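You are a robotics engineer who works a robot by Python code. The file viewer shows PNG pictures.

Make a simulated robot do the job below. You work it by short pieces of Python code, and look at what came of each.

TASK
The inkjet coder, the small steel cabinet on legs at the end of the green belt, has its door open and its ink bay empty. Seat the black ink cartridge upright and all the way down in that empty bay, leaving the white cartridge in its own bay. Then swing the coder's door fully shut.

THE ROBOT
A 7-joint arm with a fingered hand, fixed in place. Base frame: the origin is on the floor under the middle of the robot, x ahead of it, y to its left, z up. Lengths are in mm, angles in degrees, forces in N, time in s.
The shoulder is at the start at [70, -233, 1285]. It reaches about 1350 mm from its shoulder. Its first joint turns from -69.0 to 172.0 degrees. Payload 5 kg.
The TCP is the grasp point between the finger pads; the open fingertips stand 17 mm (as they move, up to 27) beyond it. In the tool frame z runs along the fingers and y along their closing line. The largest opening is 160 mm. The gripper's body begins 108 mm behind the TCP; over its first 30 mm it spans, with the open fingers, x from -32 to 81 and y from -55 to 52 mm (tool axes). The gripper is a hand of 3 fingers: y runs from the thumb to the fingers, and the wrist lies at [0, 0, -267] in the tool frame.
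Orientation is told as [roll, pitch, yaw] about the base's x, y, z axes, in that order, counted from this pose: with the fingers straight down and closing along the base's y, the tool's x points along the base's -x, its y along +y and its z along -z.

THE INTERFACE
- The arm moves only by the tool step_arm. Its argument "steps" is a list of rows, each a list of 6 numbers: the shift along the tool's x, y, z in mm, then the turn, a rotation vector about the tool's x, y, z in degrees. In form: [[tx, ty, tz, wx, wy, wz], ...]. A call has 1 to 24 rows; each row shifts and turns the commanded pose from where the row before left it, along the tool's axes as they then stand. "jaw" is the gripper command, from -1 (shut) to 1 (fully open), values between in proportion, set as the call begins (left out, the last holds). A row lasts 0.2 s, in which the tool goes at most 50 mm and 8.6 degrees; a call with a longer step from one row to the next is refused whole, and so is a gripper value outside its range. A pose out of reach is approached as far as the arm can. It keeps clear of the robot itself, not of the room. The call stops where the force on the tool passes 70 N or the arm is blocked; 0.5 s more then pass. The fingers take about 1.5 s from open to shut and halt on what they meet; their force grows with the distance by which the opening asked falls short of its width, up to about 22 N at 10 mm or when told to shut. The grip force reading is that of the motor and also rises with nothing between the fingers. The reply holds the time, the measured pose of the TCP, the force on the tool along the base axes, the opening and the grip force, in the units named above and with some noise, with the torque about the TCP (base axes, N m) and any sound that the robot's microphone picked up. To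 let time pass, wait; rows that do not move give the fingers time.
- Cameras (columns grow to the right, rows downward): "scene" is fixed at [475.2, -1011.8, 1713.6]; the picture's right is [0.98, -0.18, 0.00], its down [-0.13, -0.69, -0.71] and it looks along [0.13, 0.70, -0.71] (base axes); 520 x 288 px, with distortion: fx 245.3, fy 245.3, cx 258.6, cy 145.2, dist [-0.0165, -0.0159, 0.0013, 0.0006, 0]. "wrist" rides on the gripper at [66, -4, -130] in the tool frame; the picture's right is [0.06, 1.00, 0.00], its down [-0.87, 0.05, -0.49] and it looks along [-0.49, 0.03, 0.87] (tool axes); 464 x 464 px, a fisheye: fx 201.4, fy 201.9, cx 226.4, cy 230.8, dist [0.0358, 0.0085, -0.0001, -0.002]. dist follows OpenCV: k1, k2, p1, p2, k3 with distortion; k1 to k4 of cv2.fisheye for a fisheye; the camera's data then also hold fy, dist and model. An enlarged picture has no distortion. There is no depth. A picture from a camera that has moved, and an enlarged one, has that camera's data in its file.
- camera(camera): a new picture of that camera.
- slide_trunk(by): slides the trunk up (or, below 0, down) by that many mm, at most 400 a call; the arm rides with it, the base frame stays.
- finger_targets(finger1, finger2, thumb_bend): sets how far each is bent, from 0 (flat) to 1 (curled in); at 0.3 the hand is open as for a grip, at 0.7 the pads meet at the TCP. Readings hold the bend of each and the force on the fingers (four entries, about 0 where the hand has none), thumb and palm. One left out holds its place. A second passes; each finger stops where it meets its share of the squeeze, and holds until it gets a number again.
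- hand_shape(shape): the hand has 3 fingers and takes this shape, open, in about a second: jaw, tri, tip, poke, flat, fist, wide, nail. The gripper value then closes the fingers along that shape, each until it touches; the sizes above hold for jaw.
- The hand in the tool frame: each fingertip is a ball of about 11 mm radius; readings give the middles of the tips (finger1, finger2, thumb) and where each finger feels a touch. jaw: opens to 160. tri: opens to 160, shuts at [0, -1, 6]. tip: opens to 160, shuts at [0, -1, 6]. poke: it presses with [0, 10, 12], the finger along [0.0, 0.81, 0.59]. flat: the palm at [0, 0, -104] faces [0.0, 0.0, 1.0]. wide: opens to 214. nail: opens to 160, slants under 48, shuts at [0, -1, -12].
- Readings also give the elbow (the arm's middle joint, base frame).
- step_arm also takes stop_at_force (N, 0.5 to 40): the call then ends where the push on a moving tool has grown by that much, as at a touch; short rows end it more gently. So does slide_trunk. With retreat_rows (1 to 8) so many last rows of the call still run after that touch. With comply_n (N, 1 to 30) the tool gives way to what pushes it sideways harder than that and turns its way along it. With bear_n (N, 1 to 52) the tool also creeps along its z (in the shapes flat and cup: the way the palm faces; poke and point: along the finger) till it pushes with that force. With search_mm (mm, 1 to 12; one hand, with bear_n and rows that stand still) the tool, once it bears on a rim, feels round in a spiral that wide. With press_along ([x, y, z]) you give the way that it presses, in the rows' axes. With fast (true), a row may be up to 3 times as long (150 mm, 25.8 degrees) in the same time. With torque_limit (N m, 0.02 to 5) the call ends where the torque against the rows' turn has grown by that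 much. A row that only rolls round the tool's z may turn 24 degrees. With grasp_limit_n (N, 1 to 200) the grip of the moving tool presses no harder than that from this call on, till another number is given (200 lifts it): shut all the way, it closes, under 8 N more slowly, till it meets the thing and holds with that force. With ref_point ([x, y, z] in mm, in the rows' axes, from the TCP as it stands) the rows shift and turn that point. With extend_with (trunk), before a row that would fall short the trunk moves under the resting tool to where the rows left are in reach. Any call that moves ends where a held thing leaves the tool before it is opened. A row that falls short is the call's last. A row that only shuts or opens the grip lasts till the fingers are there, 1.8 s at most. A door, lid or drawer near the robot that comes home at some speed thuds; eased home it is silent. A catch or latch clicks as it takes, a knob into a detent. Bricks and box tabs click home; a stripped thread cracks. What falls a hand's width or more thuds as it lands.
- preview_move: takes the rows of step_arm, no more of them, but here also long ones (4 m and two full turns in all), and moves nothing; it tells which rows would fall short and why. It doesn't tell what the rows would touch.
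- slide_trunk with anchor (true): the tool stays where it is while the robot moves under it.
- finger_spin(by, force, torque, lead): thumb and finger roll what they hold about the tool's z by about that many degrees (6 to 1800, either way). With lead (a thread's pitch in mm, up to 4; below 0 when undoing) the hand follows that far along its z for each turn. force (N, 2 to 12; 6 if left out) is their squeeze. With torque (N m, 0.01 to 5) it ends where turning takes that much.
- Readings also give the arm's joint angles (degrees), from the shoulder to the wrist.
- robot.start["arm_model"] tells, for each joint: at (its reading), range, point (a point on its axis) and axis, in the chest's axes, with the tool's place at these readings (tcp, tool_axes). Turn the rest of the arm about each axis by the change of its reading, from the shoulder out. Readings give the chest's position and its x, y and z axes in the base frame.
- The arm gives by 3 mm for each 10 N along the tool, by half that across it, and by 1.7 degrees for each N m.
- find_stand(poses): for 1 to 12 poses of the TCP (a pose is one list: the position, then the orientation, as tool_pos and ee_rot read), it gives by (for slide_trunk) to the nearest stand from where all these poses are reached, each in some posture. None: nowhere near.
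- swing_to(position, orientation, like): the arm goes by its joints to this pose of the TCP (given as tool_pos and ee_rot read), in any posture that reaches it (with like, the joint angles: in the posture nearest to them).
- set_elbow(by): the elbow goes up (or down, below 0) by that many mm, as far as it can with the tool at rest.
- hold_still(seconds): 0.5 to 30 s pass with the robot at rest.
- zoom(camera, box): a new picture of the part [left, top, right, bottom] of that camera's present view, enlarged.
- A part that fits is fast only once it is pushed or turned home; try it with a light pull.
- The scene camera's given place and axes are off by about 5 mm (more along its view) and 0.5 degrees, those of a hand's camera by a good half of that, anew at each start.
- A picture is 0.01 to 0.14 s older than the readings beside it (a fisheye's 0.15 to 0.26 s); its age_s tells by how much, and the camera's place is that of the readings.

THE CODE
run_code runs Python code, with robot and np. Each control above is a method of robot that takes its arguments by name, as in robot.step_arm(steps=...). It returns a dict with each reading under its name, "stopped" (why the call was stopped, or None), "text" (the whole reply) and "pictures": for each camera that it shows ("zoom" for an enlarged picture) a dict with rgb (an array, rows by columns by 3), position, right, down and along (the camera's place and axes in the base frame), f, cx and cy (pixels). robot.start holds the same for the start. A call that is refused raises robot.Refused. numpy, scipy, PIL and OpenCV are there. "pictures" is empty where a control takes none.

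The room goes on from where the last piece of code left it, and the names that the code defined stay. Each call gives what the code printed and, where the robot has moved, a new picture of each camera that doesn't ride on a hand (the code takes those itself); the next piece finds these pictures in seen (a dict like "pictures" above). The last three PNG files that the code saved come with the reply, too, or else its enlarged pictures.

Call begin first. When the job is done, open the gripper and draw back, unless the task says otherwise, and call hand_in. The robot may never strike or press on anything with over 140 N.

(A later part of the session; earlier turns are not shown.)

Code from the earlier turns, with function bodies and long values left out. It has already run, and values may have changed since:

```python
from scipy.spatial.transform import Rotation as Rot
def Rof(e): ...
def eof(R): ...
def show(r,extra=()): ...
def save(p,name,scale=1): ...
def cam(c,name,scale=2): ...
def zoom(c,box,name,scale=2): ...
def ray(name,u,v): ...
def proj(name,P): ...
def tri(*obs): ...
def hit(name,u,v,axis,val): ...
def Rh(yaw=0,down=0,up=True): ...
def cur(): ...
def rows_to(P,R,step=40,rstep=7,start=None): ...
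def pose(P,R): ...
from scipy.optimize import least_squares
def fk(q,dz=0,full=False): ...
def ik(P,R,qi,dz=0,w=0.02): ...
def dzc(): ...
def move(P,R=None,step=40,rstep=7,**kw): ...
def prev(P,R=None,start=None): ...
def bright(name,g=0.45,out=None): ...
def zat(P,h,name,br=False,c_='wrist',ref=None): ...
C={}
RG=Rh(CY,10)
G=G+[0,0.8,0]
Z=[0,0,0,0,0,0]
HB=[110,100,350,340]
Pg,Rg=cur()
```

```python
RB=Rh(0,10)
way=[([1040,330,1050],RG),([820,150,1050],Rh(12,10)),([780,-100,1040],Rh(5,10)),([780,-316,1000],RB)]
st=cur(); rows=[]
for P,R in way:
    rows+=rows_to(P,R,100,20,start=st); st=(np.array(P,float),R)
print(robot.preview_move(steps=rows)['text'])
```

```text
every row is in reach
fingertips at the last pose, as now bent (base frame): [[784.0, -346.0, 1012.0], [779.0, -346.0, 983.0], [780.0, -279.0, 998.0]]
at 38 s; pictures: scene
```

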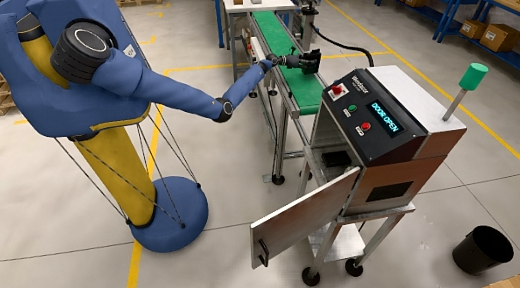

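```python
for P,R in way:
    r=move(P,R,step=18,rstep=3)
    if r['stopped']: break
show(robot.hold_still(seconds=0.6),('fingertips','finger forces'))
cam('wrist','w9')
zoom('wrist',HB,'h2'); bright('h2')
```

```text
stop: None | t 39.6 pos [1039.4, 329.7, 1049.9] rot [0.7, 80.1, -171.2] F [-0.5, -0.4, -6.1] M [-0.01, 0.05, -0.04] w 45.1 g 21.7
   q [45.0, -11.1, -59.6, 67.4, 41.8, -40.8, 106.9] elbow [466.6, -94.2, 1014.1] trunk [-775.0, 165.0]
   > touch: [[14.9, 24.7, 6.6], [-15.0, 24.3, 5.9], [-0.2, -25.4, 4.5]]
   > joints allow a turn about the tool's z of: [20.0, -360.0]
stop: None | t 44.0 pos [819.8, 151.0, 1050.5] rot [-2.7, 80.0, -170.7] F [0.1, 0.0, -4.8] M [0.0, -0.01, -0.01] w 45.0 g 22.1
   q [30.6, 10.8, -65.9, 111.3, 57.9, -49.8, 88.9] elbow [369.0, -302.3, 912.1] trunk [-775.0, 165.0]
   > touch: [[15.3, 24.2, 5.5], [-14.7, 24.9, 5.7], [-0.1, -24.4, 4.7]]
   > joints allow a turn about the tool's z of: [100.0, -290.0]
stop: None | t 47.5 pos [779.0, -99.4, 1040.9] rot [0.8, 80.4, -173.9] F [0.9, 0.3, -4.7] M [0.03, 0.01, 0.03] w 45.0 g 21.6
   q [23.7, 34.3, -60.3, 126.5, 56.1, -50.0, 97.2] elbow [280.9, -521.1, 953.0] trunk [-775.0, 165.0]
   > touch: [[14.8, 25.5, 5.7], [-15.6, 25.3, 5.6], [-0.3, -25.1, 4.6]]
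   > joints allow a turn about the tool's z of: [90.0, -280.0]
stop: None | t 51.1 pos [781.3, -317.7, 1000.4] rot [0.5, 79.5, -179.7] F [-0.1, 0.1, -5.7] M [0.0, 0.0, 0.02] w 45.0 g 22.0
   q [19.5, 58.3, -56.6, 125.1, 43.0, -43.8, 127.5] elbow [193.7, -694.4, 1089.4] trunk [-775.0, 165.0]
   > touch: [[15.1, 24.6, 6.2], [-14.1, 25.2, 6.2], [1.1, -25.1, 5.3]]
   > joints allow a turn about the tool's z of: [50.0, -300.0]
stop: None | t 51.7 pos [781.3, -317.6, 1000.3] rot [0.5, 79.5, -179.7] F [-0.9, 0.0, -4.5] M [0.03, 0.01, -0.02] w 45.0 g 22.1
   q [19.5, 58.3, -56.6, 125.1, 43.0, -43.8, 127.5] elbow [193.7, -694.4, 1089.4] trunk [-775.0, 165.0]
   fingertips [[14.8, 32.4, 5.9], [-15.2, 33.0, 5.5], [-0.3, -33.4, 5.2]]
   finger forces [10.4, 10.1, 0.0, 0.1, 20.5, 0.0]
   > mean force: [-0.31, -0.44, -5.05]
   > touch: [[15.5, 24.4, 6.3], [-14.7, 25.1, 5.5], [-0.1, -25.4, 5.0]]
at 52 s; pictures: scene, w9.png, h2.png
```

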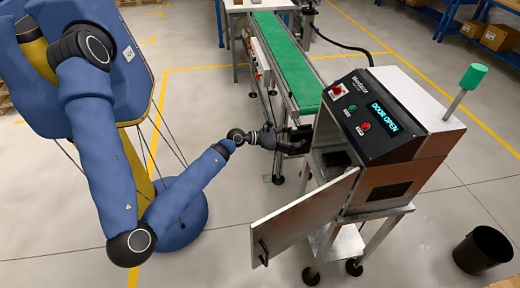

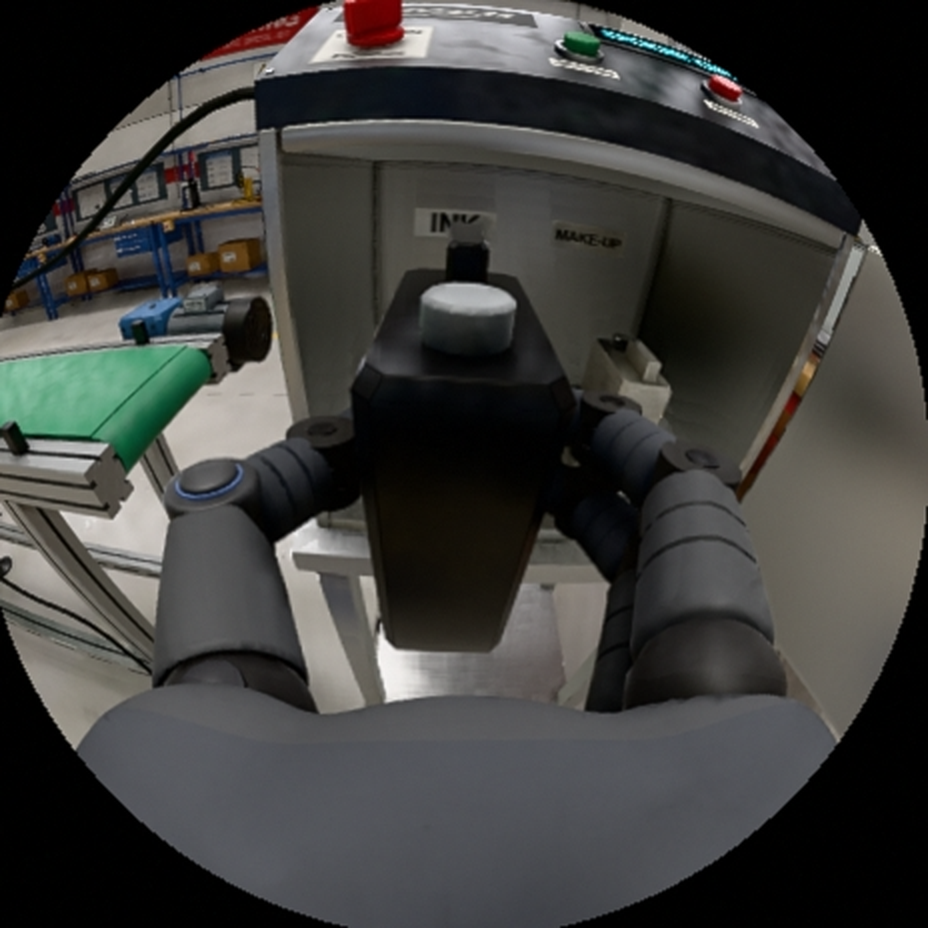

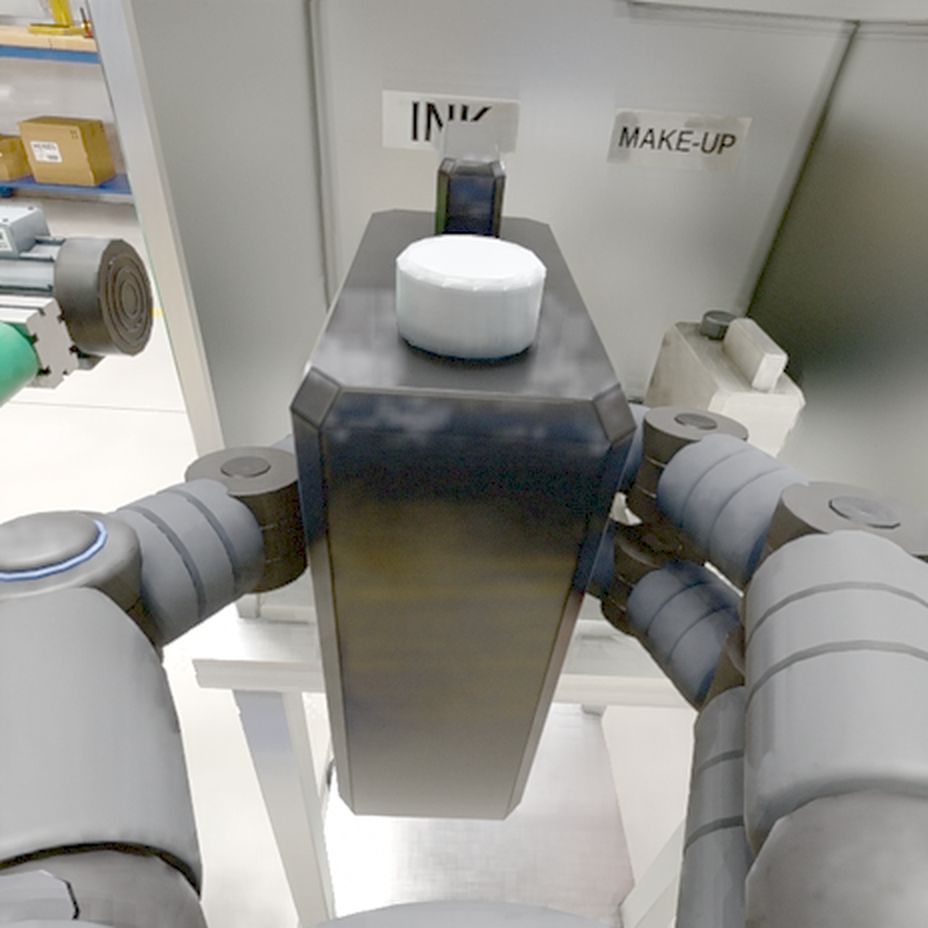

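```python
Lc=96.
MOD=np.array([[0,20,125],[0,-20,125],[0,20,5],[0,-20,5],[5,25,125],[5,-25,125],[5,20,130],[5,-20,130],[Lc-5,20,130],[Lc-5,-20,130]],float)
def fitc(name,uv,idx,x0):
    def f(x):
        R=Rot.from_euler('xyz',x[3:],degrees=True).as_matrix()
        return np.concatenate([proj(name,x[:3]+R@MOD[i])-np.array(p) for i,p in zip(idx,uv)])
    s=least_squares(f,x0); return s.x,np.abs(s.fun).max()
idx=[0,1,2,3,4,5,8,9]
x,e=fitc('h0',[(322,419),(612,436),(353,815),(503,820),(291,398),(639,418),(377,211),(545,221)],idx,np.array([1014,332,898,0,0,8.5])); print(x.round(1),e)
x2,e=fitc('h2',[(320,430),(611,447),(354,814),(505,819),(289,408),(637,428),(376,211),(545,221)],idx,np.array([737,-317,920,0,0,0.])); print(x2.round(1),e)
P9,R9=cur()
show(robot.set_elbow(by=-170))
```

```text
[ 1.0134e+03  3.3080e+02  8.9920e+02  2.0000e-01 -3.0000e-01  8.9000e+00] 3.7513108827615724
[ 7.348e+02 -3.182e+02  9.199e+02 -2.000e-01 -8.000e-01  3.000e-01] 3.4796285823825883
stop: None | t 54.1 pos [780.0, -318.0, 999.1] rot [0.8, 79.7, -179.3] F [-0.9, 0.4, -5.0] M [-0.03, 0.0, -0.03] w 45.0 g 22.1
   q [-4.1, 34.7, -16.1, 125.4, 16.6, -39.3, 114.9] elbow [72.8, -543.2, 916.2] trunk [-775.0, 165.0]
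   > touch: [[14.6, 25.6, 6.3], [-15.4, 24.9, 6.3], [0.6, -25.5, 5.6]]
at 54 s; pictures: scene
```

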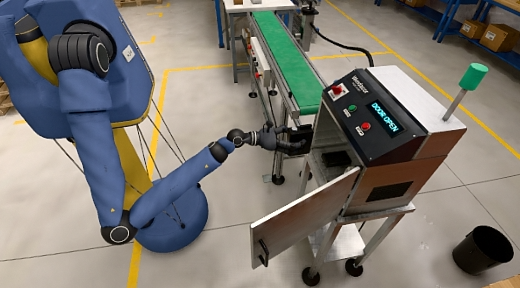

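```python
RB=Rh(0,11)
move([830,-315.5,938],RB,step=15)
r=move([990,-315.5,936],RB,step=10,stop_at_force=6)
show(robot.hold_still(seconds=0.6))
cam('wrist','w10')
zoom('wrist',HB,'h3'); bright('h3')
zoom('scene',[270,120,400,192],'s10'); bright('s10',0.6)
```

```text
stop: None | t 55.7 pos [830.4, -315.0, 938.3] rot [0.1, 79.4, -180.0] F [-0.7, -1.1, -5.5] M [0.01, 0.01, 0.02] w 45.0 g 21.7
   q [-0.6, 31.3, -18.0, 115.9, 15.5, -33.7, 114.7] elbow [99.0, -515.0, 899.8] trunk [-775.0, 165.0]
   > touch: [[14.7, 24.8, 6.1], [-14.8, 25.7, 5.6], [0.4, -25.4, 6.0]]
   > joints allow a turn about the tool's z of: [80.0, -310.0]
stop: None | t 62.5 pos [989.4, -314.6, 935.8] rot [-0.4, 78.8, 179.3] F [0.6, 0.4, -4.5] M [0.0, 0.01, 0.01] w 45.7 g 22.1
   q [15.5, 26.8, -20.4, 97.9, 8.4, -31.4, 118.1] elbow [240.5, -474.5, 904.0] trunk [-775.0, 165.0]
   > touch: [[15.4, 23.4, 6.2], [-14.4, 23.9, 5.9], [-0.5, -26.1, 4.9]]
   > joints allow a turn about the tool's z of: [80.0, -360.0]
stop: None | t 63.1 pos [989.2, -314.4, 936.1] rot [-0.4, 78.8, 179.3] F [-0.5, 0.2, -5.1] M [0.0, -0.01, -0.02] w 45.7 g 21.6
   q [15.5, 26.8, -20.4, 97.9, 8.4, -31.4, 118.1] elbow [240.5, -474.5, 904.0] trunk [-775.0, 165.0]
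   > mean force: [-0.17, 0.01, -5.06]
   > touch: [[14.9, 23.5, 5.3], [-14.8, 24.4, 6.2], [0.2, -25.8, 4.9]]
at 63 s; pictures: scene, w10.png, h3.png, s10.png
```

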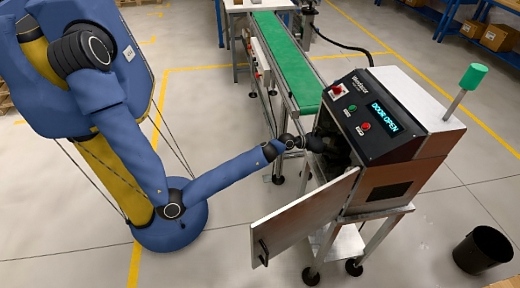

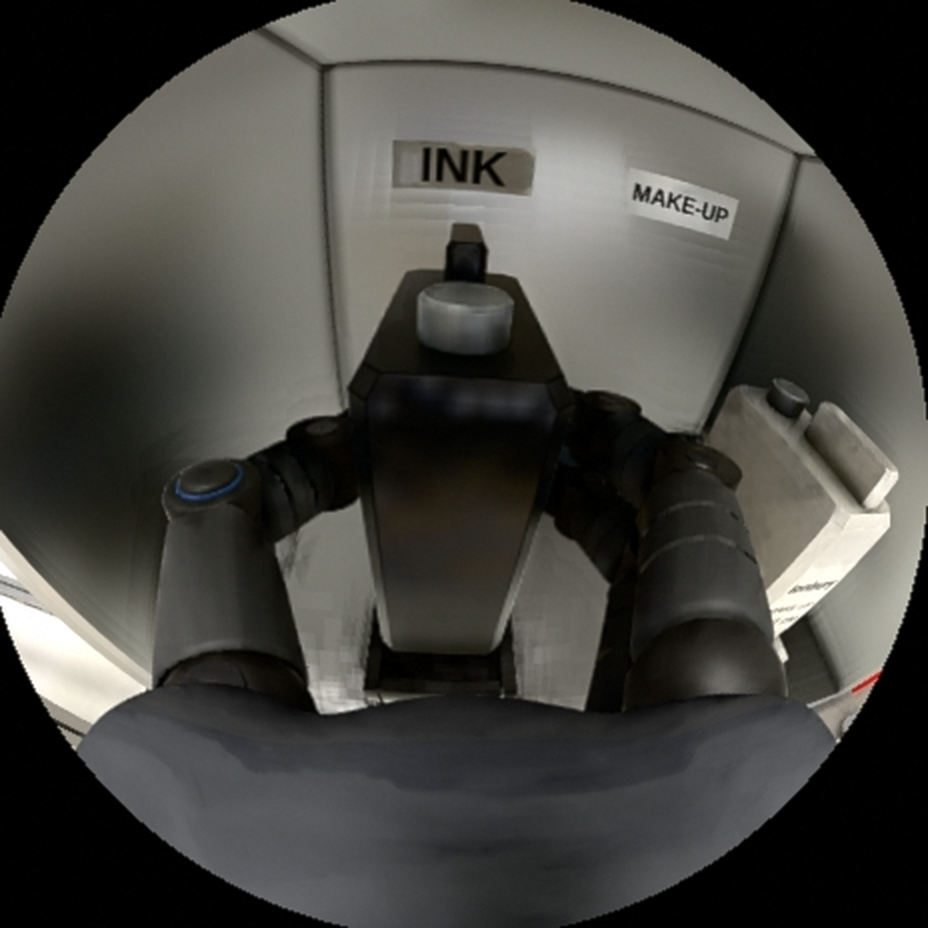

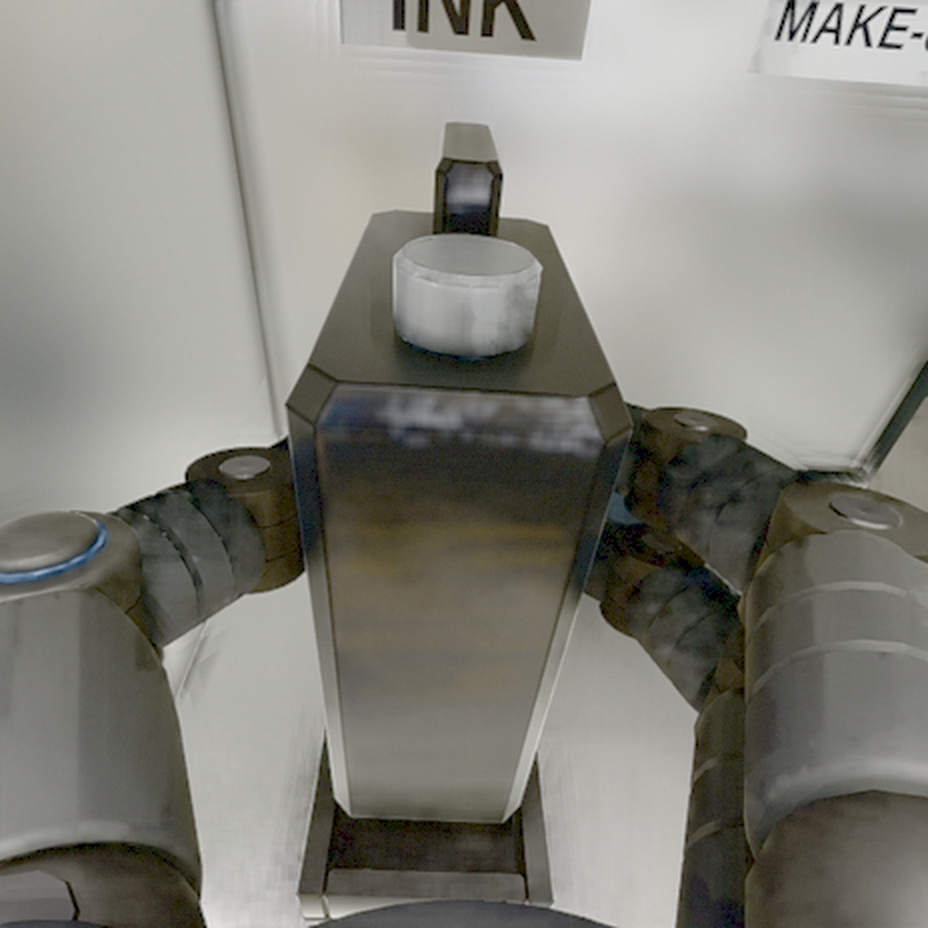

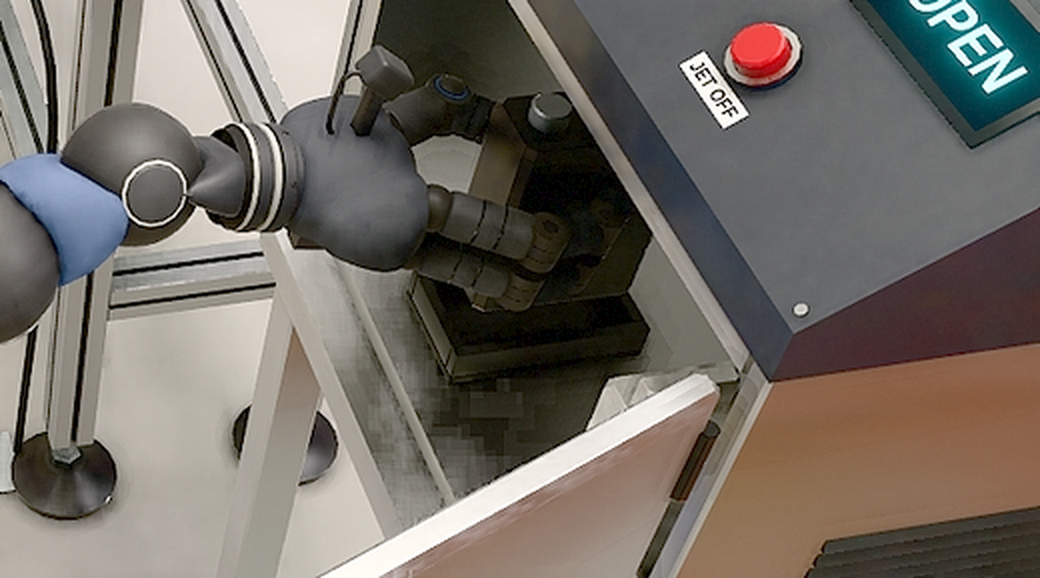

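```python
x3,e=fitc('h3',[(316,428),(606,446),(351,817),(503,822),(286,405),(632,427),(376,211),(545,223)],idx,np.array([944,-315,855,0,0,0.])); print(x3.round(1),e)
for uv in [(299,893),(552,904),(328,868),(526,875)]: print(uv,hit('h3',*uv,2,835.5))
move([990.5,-315.7,921],RB,step=4,stop_at_force=4)
show(robot.hold_still(seconds=0.6))
zoom('wrist',[160,260,280,370],'h4'); bright('h4')
zoom('wrist',HB,'h5'); bright('h5')
zoom('scene',[305,135,365,180],'s11'); bright('s11',0.5)
```

```text
[ 9.424e+02 -3.144e+02  8.580e+02  0.000e+00  4.000e-01 -2.000e-01] 3.7694861647174775
(299, 893) [ 932.3 -279.8  835.5]
(552, 904) [ 931.5 -351.4  835.5]
(328, 868) [ 938.9 -286.8  835.5]
(526, 875) [ 938.7 -344.6  835.5]
stop: None | t 64.4 pos [991.6, -315.3, 920.6] rot [-0.8, 78.6, 179.5] F [-0.9, 0.0, -5.5] M [-0.02, -0.03, 0.02] w 45.7 g 21.9
   q [15.2, 26.6, -20.4, 96.4, 7.9, -29.5, 118.3] elbow [236.4, -474.2, 902.9] trunk [-775.0, 165.0]
   > touch: [[15.2, 24.1, 5.5], [-14.6, 24.0, 5.4], [0.1, -27.0, 4.9]]
   > joints allow a turn about the tool's z of: [80.0, -360.0]
stop: None | t 65.0 pos [991.7, -315.6, 920.6] rot [-0.8, 78.6, 179.5] F [-0.2, -0.2, -5.3] M [0.02, 0.01, 0.03] w 45.7 g 22.1
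   q [15.2, 26.6, -20.3, 96.4, 7.9, -29.5, 118.3] elbow [236.4, -474.2, 902.9] trunk [-775.0, 165.0]
   > mean force: [-0.29, 0.0, -5.29]
   > touch: [[15.8, 24.2, 5.3], [-14.7, 24.1, 5.2], [0.3, -25.8, 4.6]]
at 65 s; pictures: scene, h4.png, h5.png, s11.png
```

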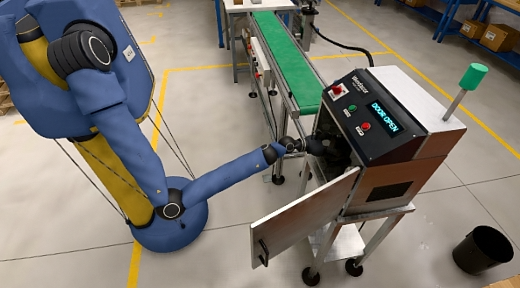

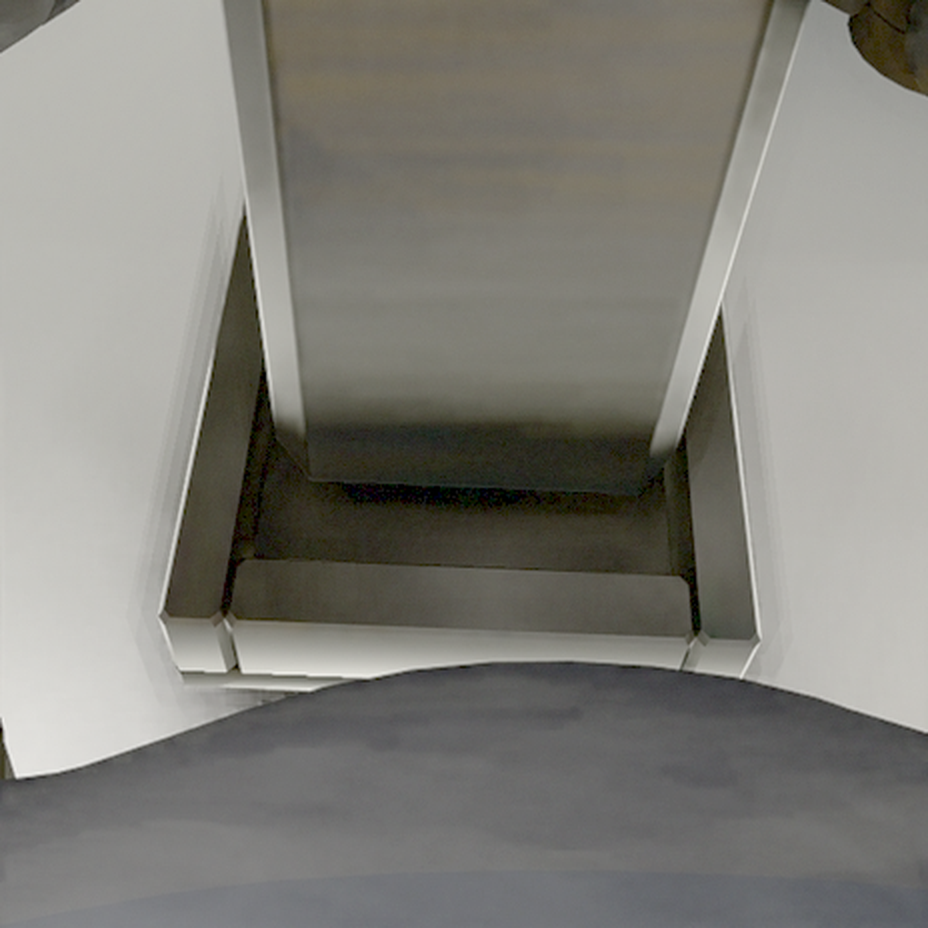

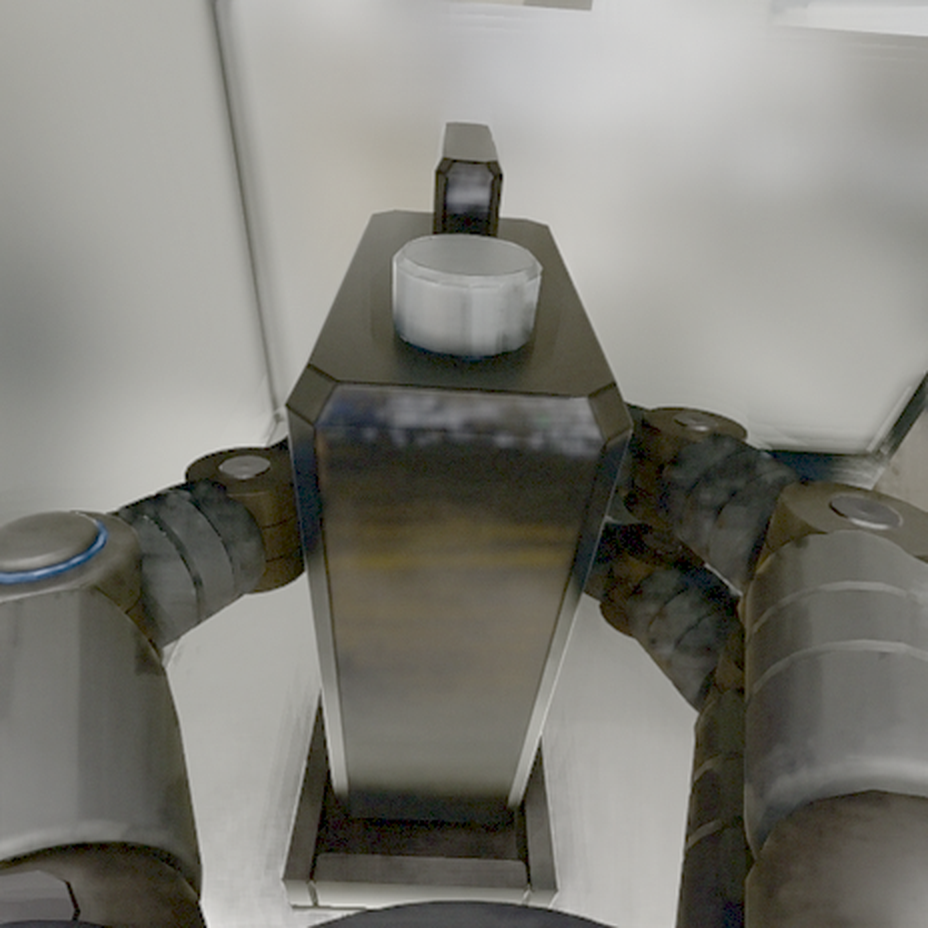

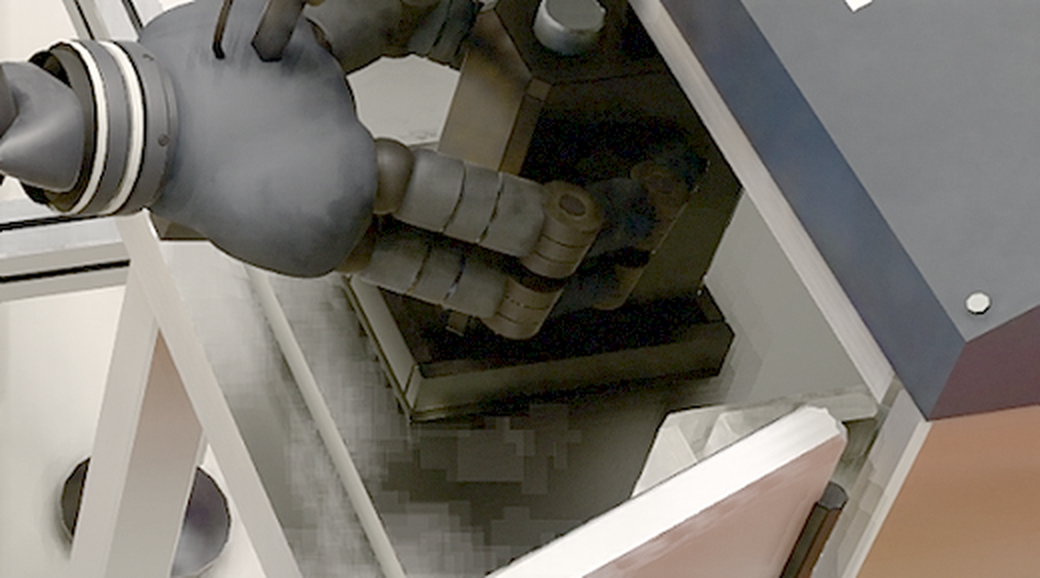

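```python
p,Rn=cur()
r=move(p+[-0.5,0,-34],Rn,step=2,stop_at_force=8)
show(robot.hold_still(seconds=0.6),('finger forces',))
zoom('wrist',[160,260,280,370],'h4'); bright('h4')
zoom('wrist',HB,'h5'); bright('h5')
zoom('scene',[305,135,365,180],'s11'); bright('s11',0.5)
```

```text
stop: stopped in row 15: the force on the tool changed by as much as was asked; the commanded pose now lies on the row's line, as far along as the tool got | t 68.6 pos [989.3, -314.4, 897.4] rot [-0.9, 78.9, 179.6] F [-0.1, 0.0, -0.2] M [-0.02, -0.05, -0.01] w 45.7 g 21.8
   q [14.6, 26.2, -20.9, 94.5, 8.9, -27.0, 117.8] elbow [230.1, -471.3, 899.4] trunk [-776.0, 164.0]
   > touch: [[15.3, 24.4, 5.8], [-14.8, 24.3, 6.0], [0.4, -25.5, 4.9]]
   > joints allow a turn about the tool's z of: [90.0, -360.0]
   > stopped in row 15: the force on the tool changed by as much as was asked; the commanded pose now lies on the row's line, as far along as the tool got
stop: None | t 69.2 pos [989.3, -314.4, 897.4] rot [-0.9, 78.9, 179.6] F [-0.1, 0.8, 0.1] M [-0.03, -0.03, -0.01] w 45.7 g 22.1
   q [14.6, 26.2, -20.9, 94.5, 8.9, -27.0, 117.9] elbow [230.1, -471.3, 899.4] trunk [-776.0, 164.0]
   finger forces [10.7, 10.9, 0.0, 0.0, 21.4, 0.0]
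   > mean force: [0.0, 0.39, -0.33]
   > touch: [[15.1, 24.6, 5.7], [-14.8, 23.9, 6.0], [0.6, -26.0, 5.3]]
at 69 s; pictures: scene, h4.png, h5.png, s11.png
```

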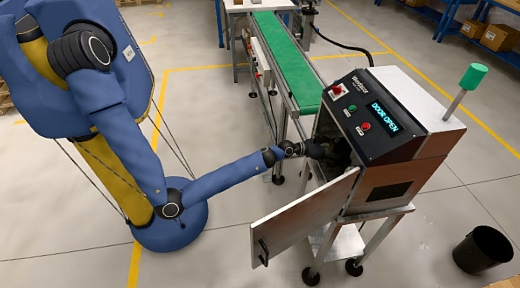

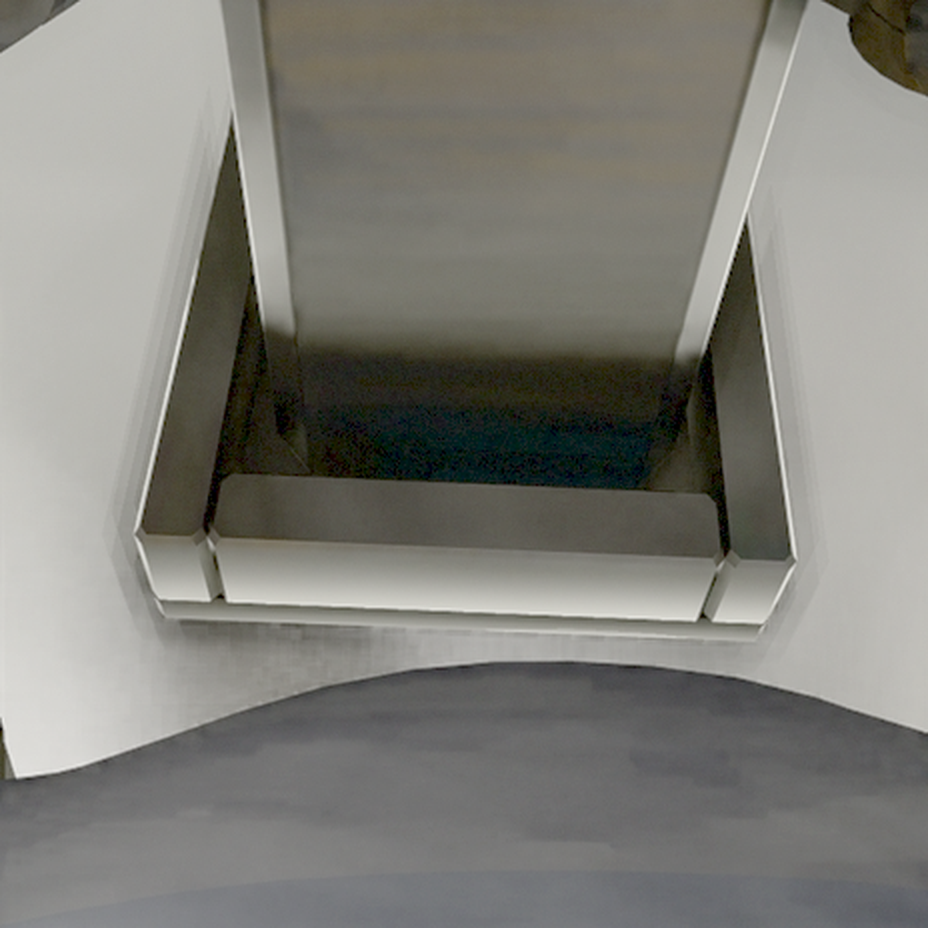

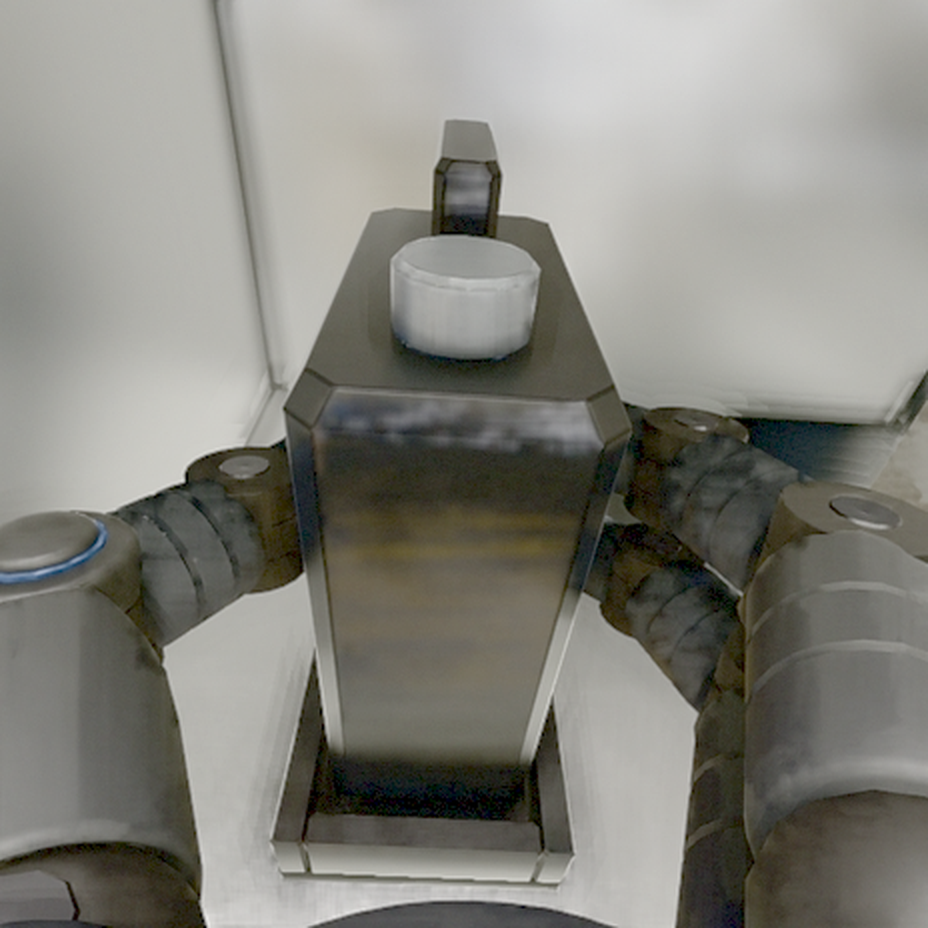

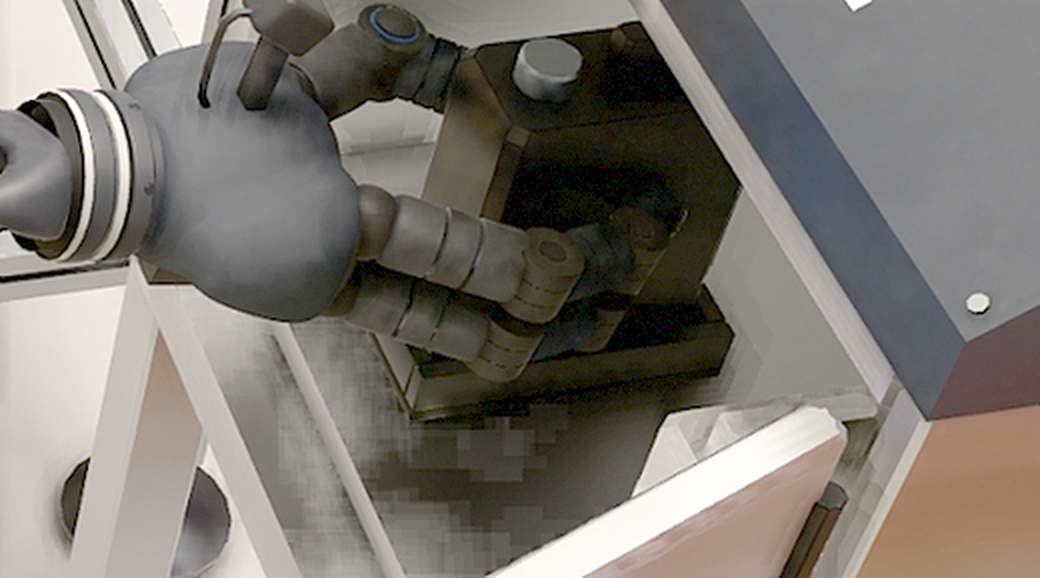

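```python
p,Rn=cur()
r=move(p+[0,0,-7],Rn,step=0.7,stop_at_force=11)
show(robot.hold_still(seconds=0.6),('finger forces',))
zoom('wrist',HB,'h6'); bright('h6')
```

```text
stop: stopped in row 9: the force on the tool changed by as much as was asked; the commanded pose now lies on the row's line, as far along as the tool got | t 71.5 pos [989.3, -314.4, 897.3] rot [-0.9, 78.9, 179.5] F [0.7, -0.6, 1.7] M [-0.03, -0.05, 0.02] w 45.7 g 21.2
   q [14.5, 26.1, -20.7, 94.5, 8.8, -26.9, 117.8] elbow [232.6, -464.6, 899.2] trunk [-776.0, 164.0]
   > touch: [[14.8, 23.7, 6.4], [-14.1, 24.3, 5.9], [-0.1, -26.0, 4.8]]
   > joints allow a turn about the tool's z of: [90.0, -360.0]
   > stopped in row 9: the force on the tool changed by as much as was asked; the commanded pose now lies on the row's line, as far along as the tool got
stop: None | t 72.1 pos [989.3, -314.4, 897.3] rot [-0.9, 78.9, 179.5] F [-0.8, -1.2, 0.9] M [-0.01, -0.03, 0.0] w 45.1 g 21.7
   q [14.5, 26.1, -20.7, 94.5, 8.8, -26.9, 117.7] elbow [232.6, -464.6, 899.2] trunk [-776.0, 164.0]
   finger forces [10.6, 10.9, 0.0, 0.1, 21.0, 0.0]
   > mean force: [-0.17, 0.14, 1.58]
   > touch: [[14.7, 23.9, 5.9], [-14.7, 23.6, 5.8], [-0.2, -25.5, 4.9]]
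at 72 s; pictures: scene, h6.png
```

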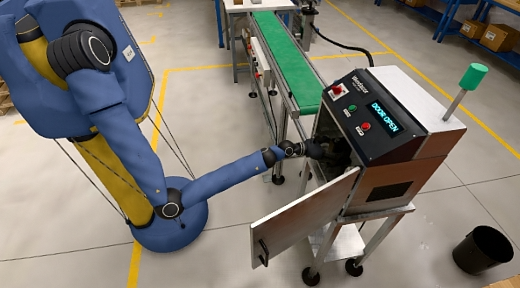

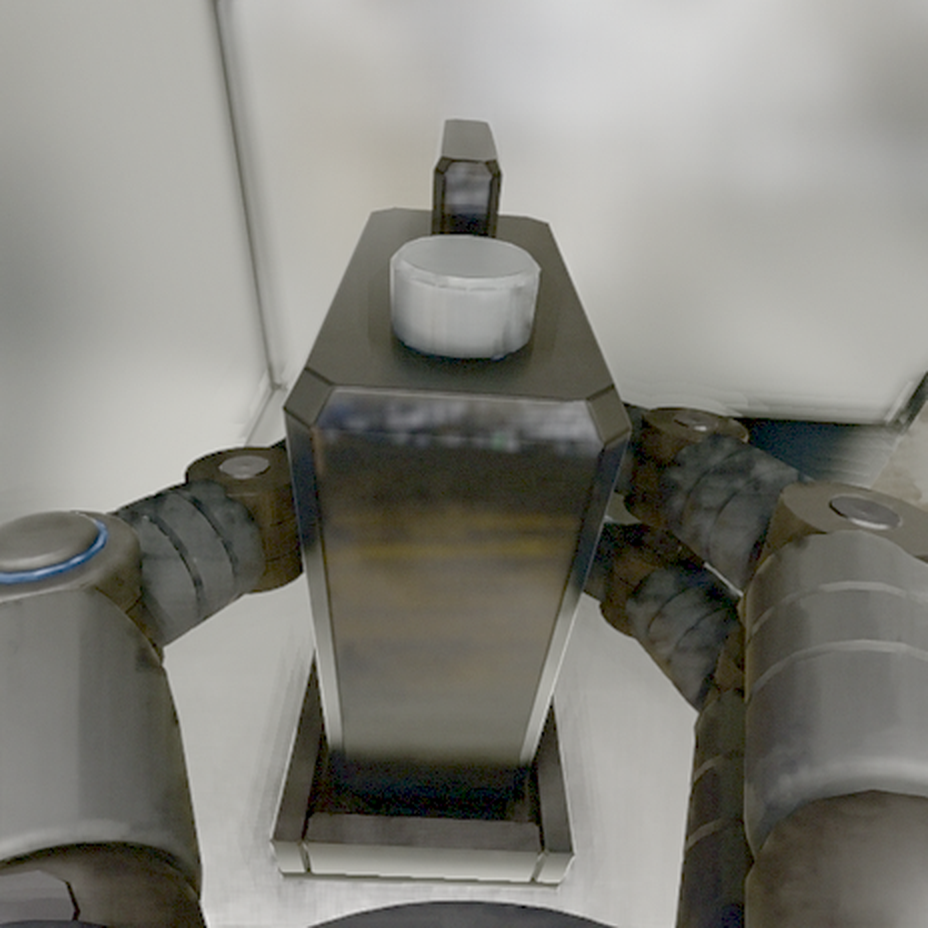

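```python
show(robot.step_arm(steps=[Z]*4,jaw=-0.15),('fingertips','finger forces'))
p,Rn=cur()
r=move(p+[-110,0,15],Rn,step=8,stop_at_force=4)
if not r['stopped']:
    move([820,-340,980],Rh(0,15),step=20)
show(robot.hold_still(seconds=0.6))
cam('wrist','w11'); LAST='w11'
zat([978,-315,880],70,'w11b',True)
zoom('scene',[270,120,400,192],'s12'); bright('s12',0.6)
```

```text
stop: None | t 74.7 pos [989.5, -313.9, 897.7] rot [-1.1, 78.8, 179.2] F [0.8, -0.2, -0.8] M [0.02, 0.02, 0.02] w 68.3 g 0.1
   q [14.6, 26.0, -20.7, 94.5, 8.7, -27.0, 117.8] elbow [232.6, -464.6, 899.2] trunk [-775.0, 165.0]
   fingertips [[14.8, 44.4, 5.8], [-15.0, 43.3, 6.5], [-0.9, -45.7, 5.5]]
   finger forces [0.0, 0.0, 0.0, 0.0, 0.0, 0.0]
   > mean force: [-0.36, -0.19, -0.8]
   > joints allow a turn about the tool's z of: [90.0, -360.0]
stop: None | t 79.7 pos [877.9, -316.0, 910.9] rot [-1.1, 78.8, 179.3] F [0.6, 0.8, -0.3] M [0.05, -0.01, 0.0] w 68.3 g 0.1
   q [3.8, 29.6, -18.6, 108.4, 12.3, -30.7, 116.5] elbow [137.6, -502.8, 892.3] trunk [-775.0, 165.0]
   > joints allow a turn about the tool's z of: [80.0, -320.0]
stop: None | t 81.2 pos [820.7, -338.9, 980.7] rot [0.2, 75.3, -179.8] F [0.3, -0.3, -0.7] M [-0.01, -0.03, -0.02] w 68.3 g 0.0
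   q [0.2, 35.6, -14.3, 120.5, 7.5, -42.3, 122.4] elbow [107.6, -555.5, 922.7] trunk [-775.0, 165.0]
   > joints allow a turn about the tool's z of: [70.0, -320.0]
stop: None | t 81.8 pos [821.9, -339.7, 983.2] rot [0.2, 75.3, -179.8] F [-0.3, -0.1, 0.3] M [0.04, 0.02, -0.01] w 68.3 g 0.1
   q [0.2, 35.6, -14.2, 120.6, 7.5, -42.4, 122.4] elbow [107.6, -555.5, 922.7] trunk [-775.0, 165.0]
   > mean force: [-0.14, 0.33, -0.04]
at 82 s; pictures: scene, w11.png, w11b.png, s12.png
```

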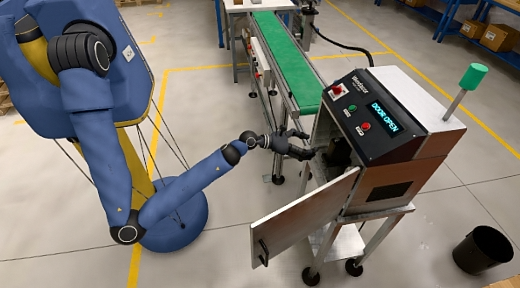

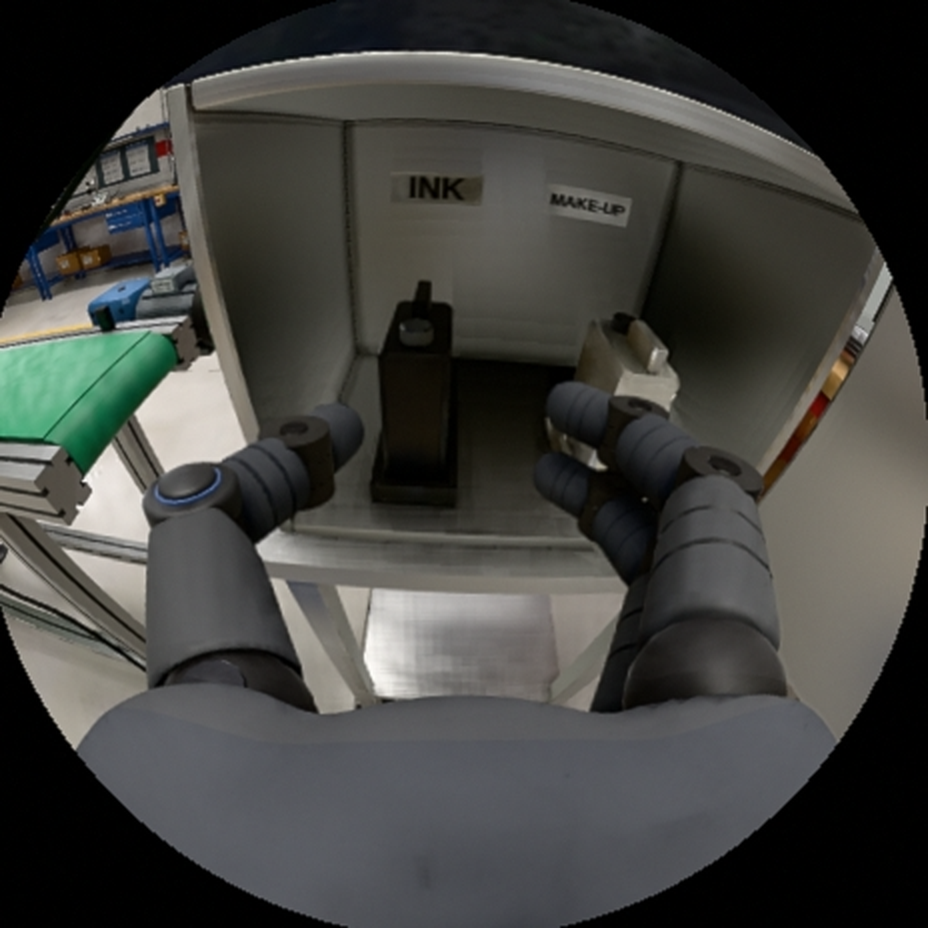

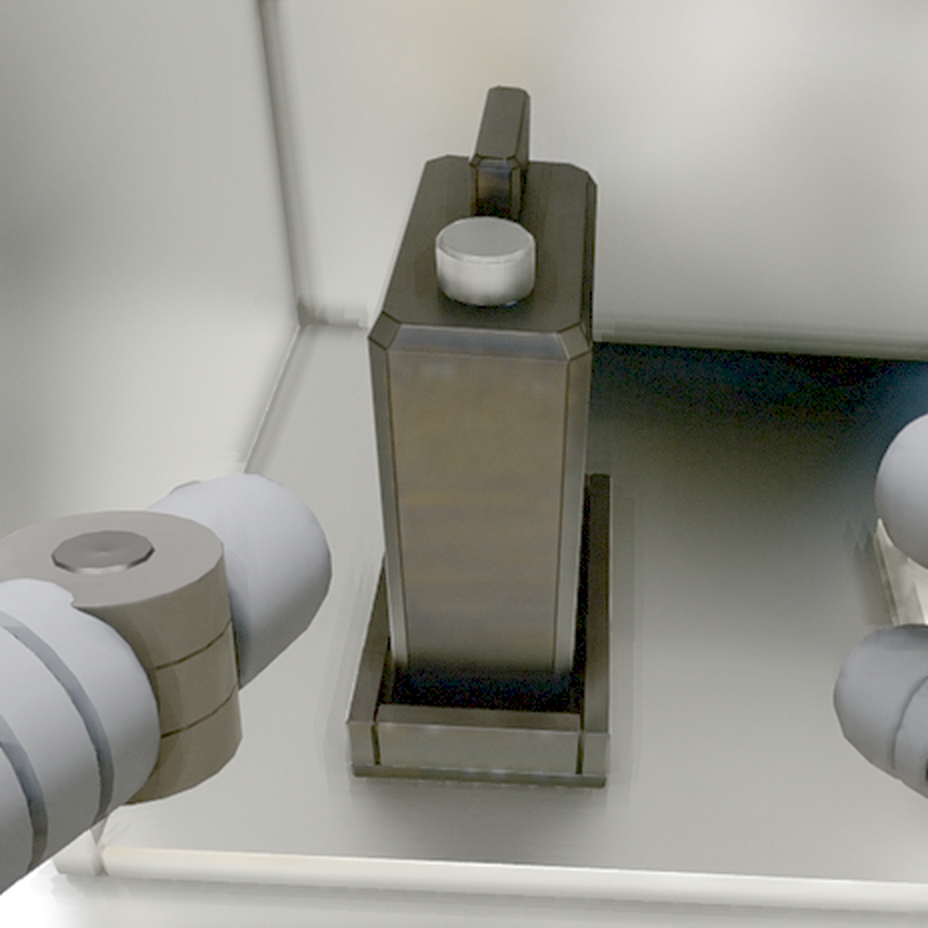

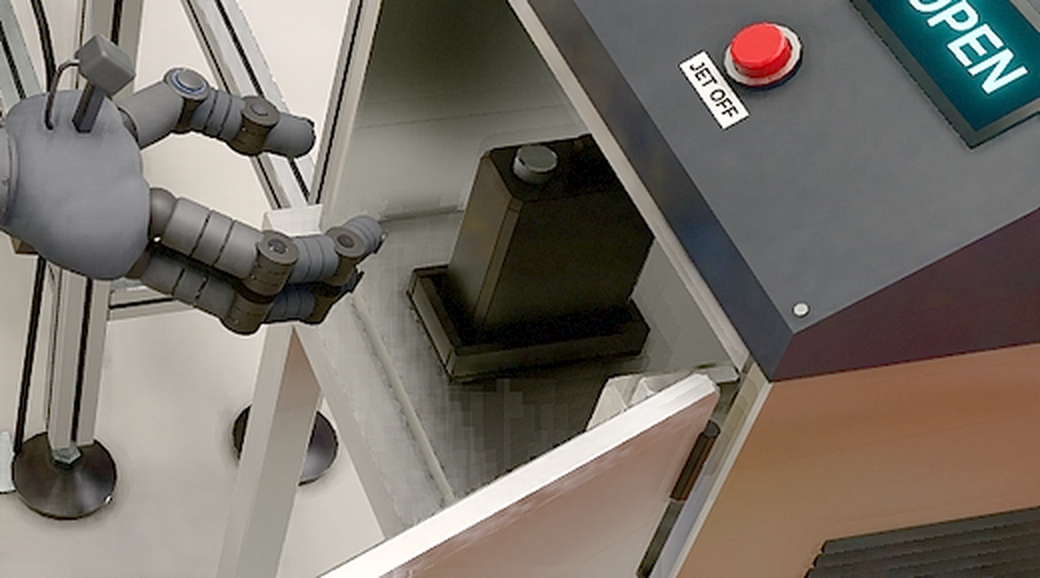

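```python
print('blk top L',tri(('h6',315,431),('w11b',386,350)))
print('blk top R',tri(('h6',604,449),('w11b',568,360)))
print('blk back',tri(('h6',545,221),('w11b',585,167)))
print('blk cap',tri(('h6',465,262),('w11b',486,238)))
for uv in [(5,545),(140,595),(5,420),(30,610),(90,690)]:
    print(uv,ray('w0',*uv)[1].round(2),hit('w0',*uv,2,900),hit('w0',*uv,2,100))
move([680,-400,1060],Rh(-25,15),step=25,jaw=1)
show(robot.hold_still(seconds=0.6))
cam('wrist','w12'); LAST='w12'
zat([885,-595,970],90,'w12h')
```

```text
blk top L (array([ 958.9, -292.4,  934. ]), [0.3, 0.3])
blk top R (array([ 939.9, -334.9,  945.9]), [0.1, 0.1])
blk back (array([1032.6, -336.3,  950.5]), [0.1, 0.1])
blk cap (array([ 962.2, -315.4,  961.5]), [0.1, 0.1])
(5, 545) [ 0.42 -0.84 -0.33] [  804.7 -1471.9   900. ] [ 1817.  -3484.5   100. ]
(140, 595) [ 0.62 -0.64 -0.45] [  839.7 -1099.7   900. ] [ 1935.9 -2221.    100. ]
(5, 420) [ 0.22 -0.86 -0.46] [  540.  -1252.5   900. ] [  918.7 -2739.6   100. ]
(30, 610) [ 0.54 -0.79 -0.28] [ 1014.5 -1562.    900. ] [ 2529.2 -3790.2   100. ]
(90, 690) [ 0.69 -0.68 -0.24] [ 1363.  -1593.6   900. ] [ 3711.7 -3897.4   100. ]
stop: None | t 83.7 pos [681.0, -402.4, 1058.6] rot [0.6, 74.9, 155.7] F [0.6, -0.8, 0.3] M [0.0, 0.01, 0.02] w 158.3 g 0.0
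   q [-3.8, 14.2, -12.4, 137.9, 59.2, -52.0, 63.0] elbow [69.1, -365.0, 839.9] trunk [-775.0, 165.0]
   > joints allow a turn about the tool's z of: [110.0, -240.0]
stop: None | t 84.3 pos [681.5, -402.0, 1058.9] rot [0.9, 74.8, 155.7] F [0.0, -0.4, -0.6] M [0.02, -0.05, -0.02] w 158.3 g 0.1
   q [-3.5, 13.8, -12.4, 137.8, 59.7, -51.8, 62.2] elbow [72.2, -359.5, 837.1] trunk [-775.0, 165.0]
   > mean force: [-0.31, -0.24, -0.07]
at 84 s; pictures: scene, w12.png, w12h.png
```

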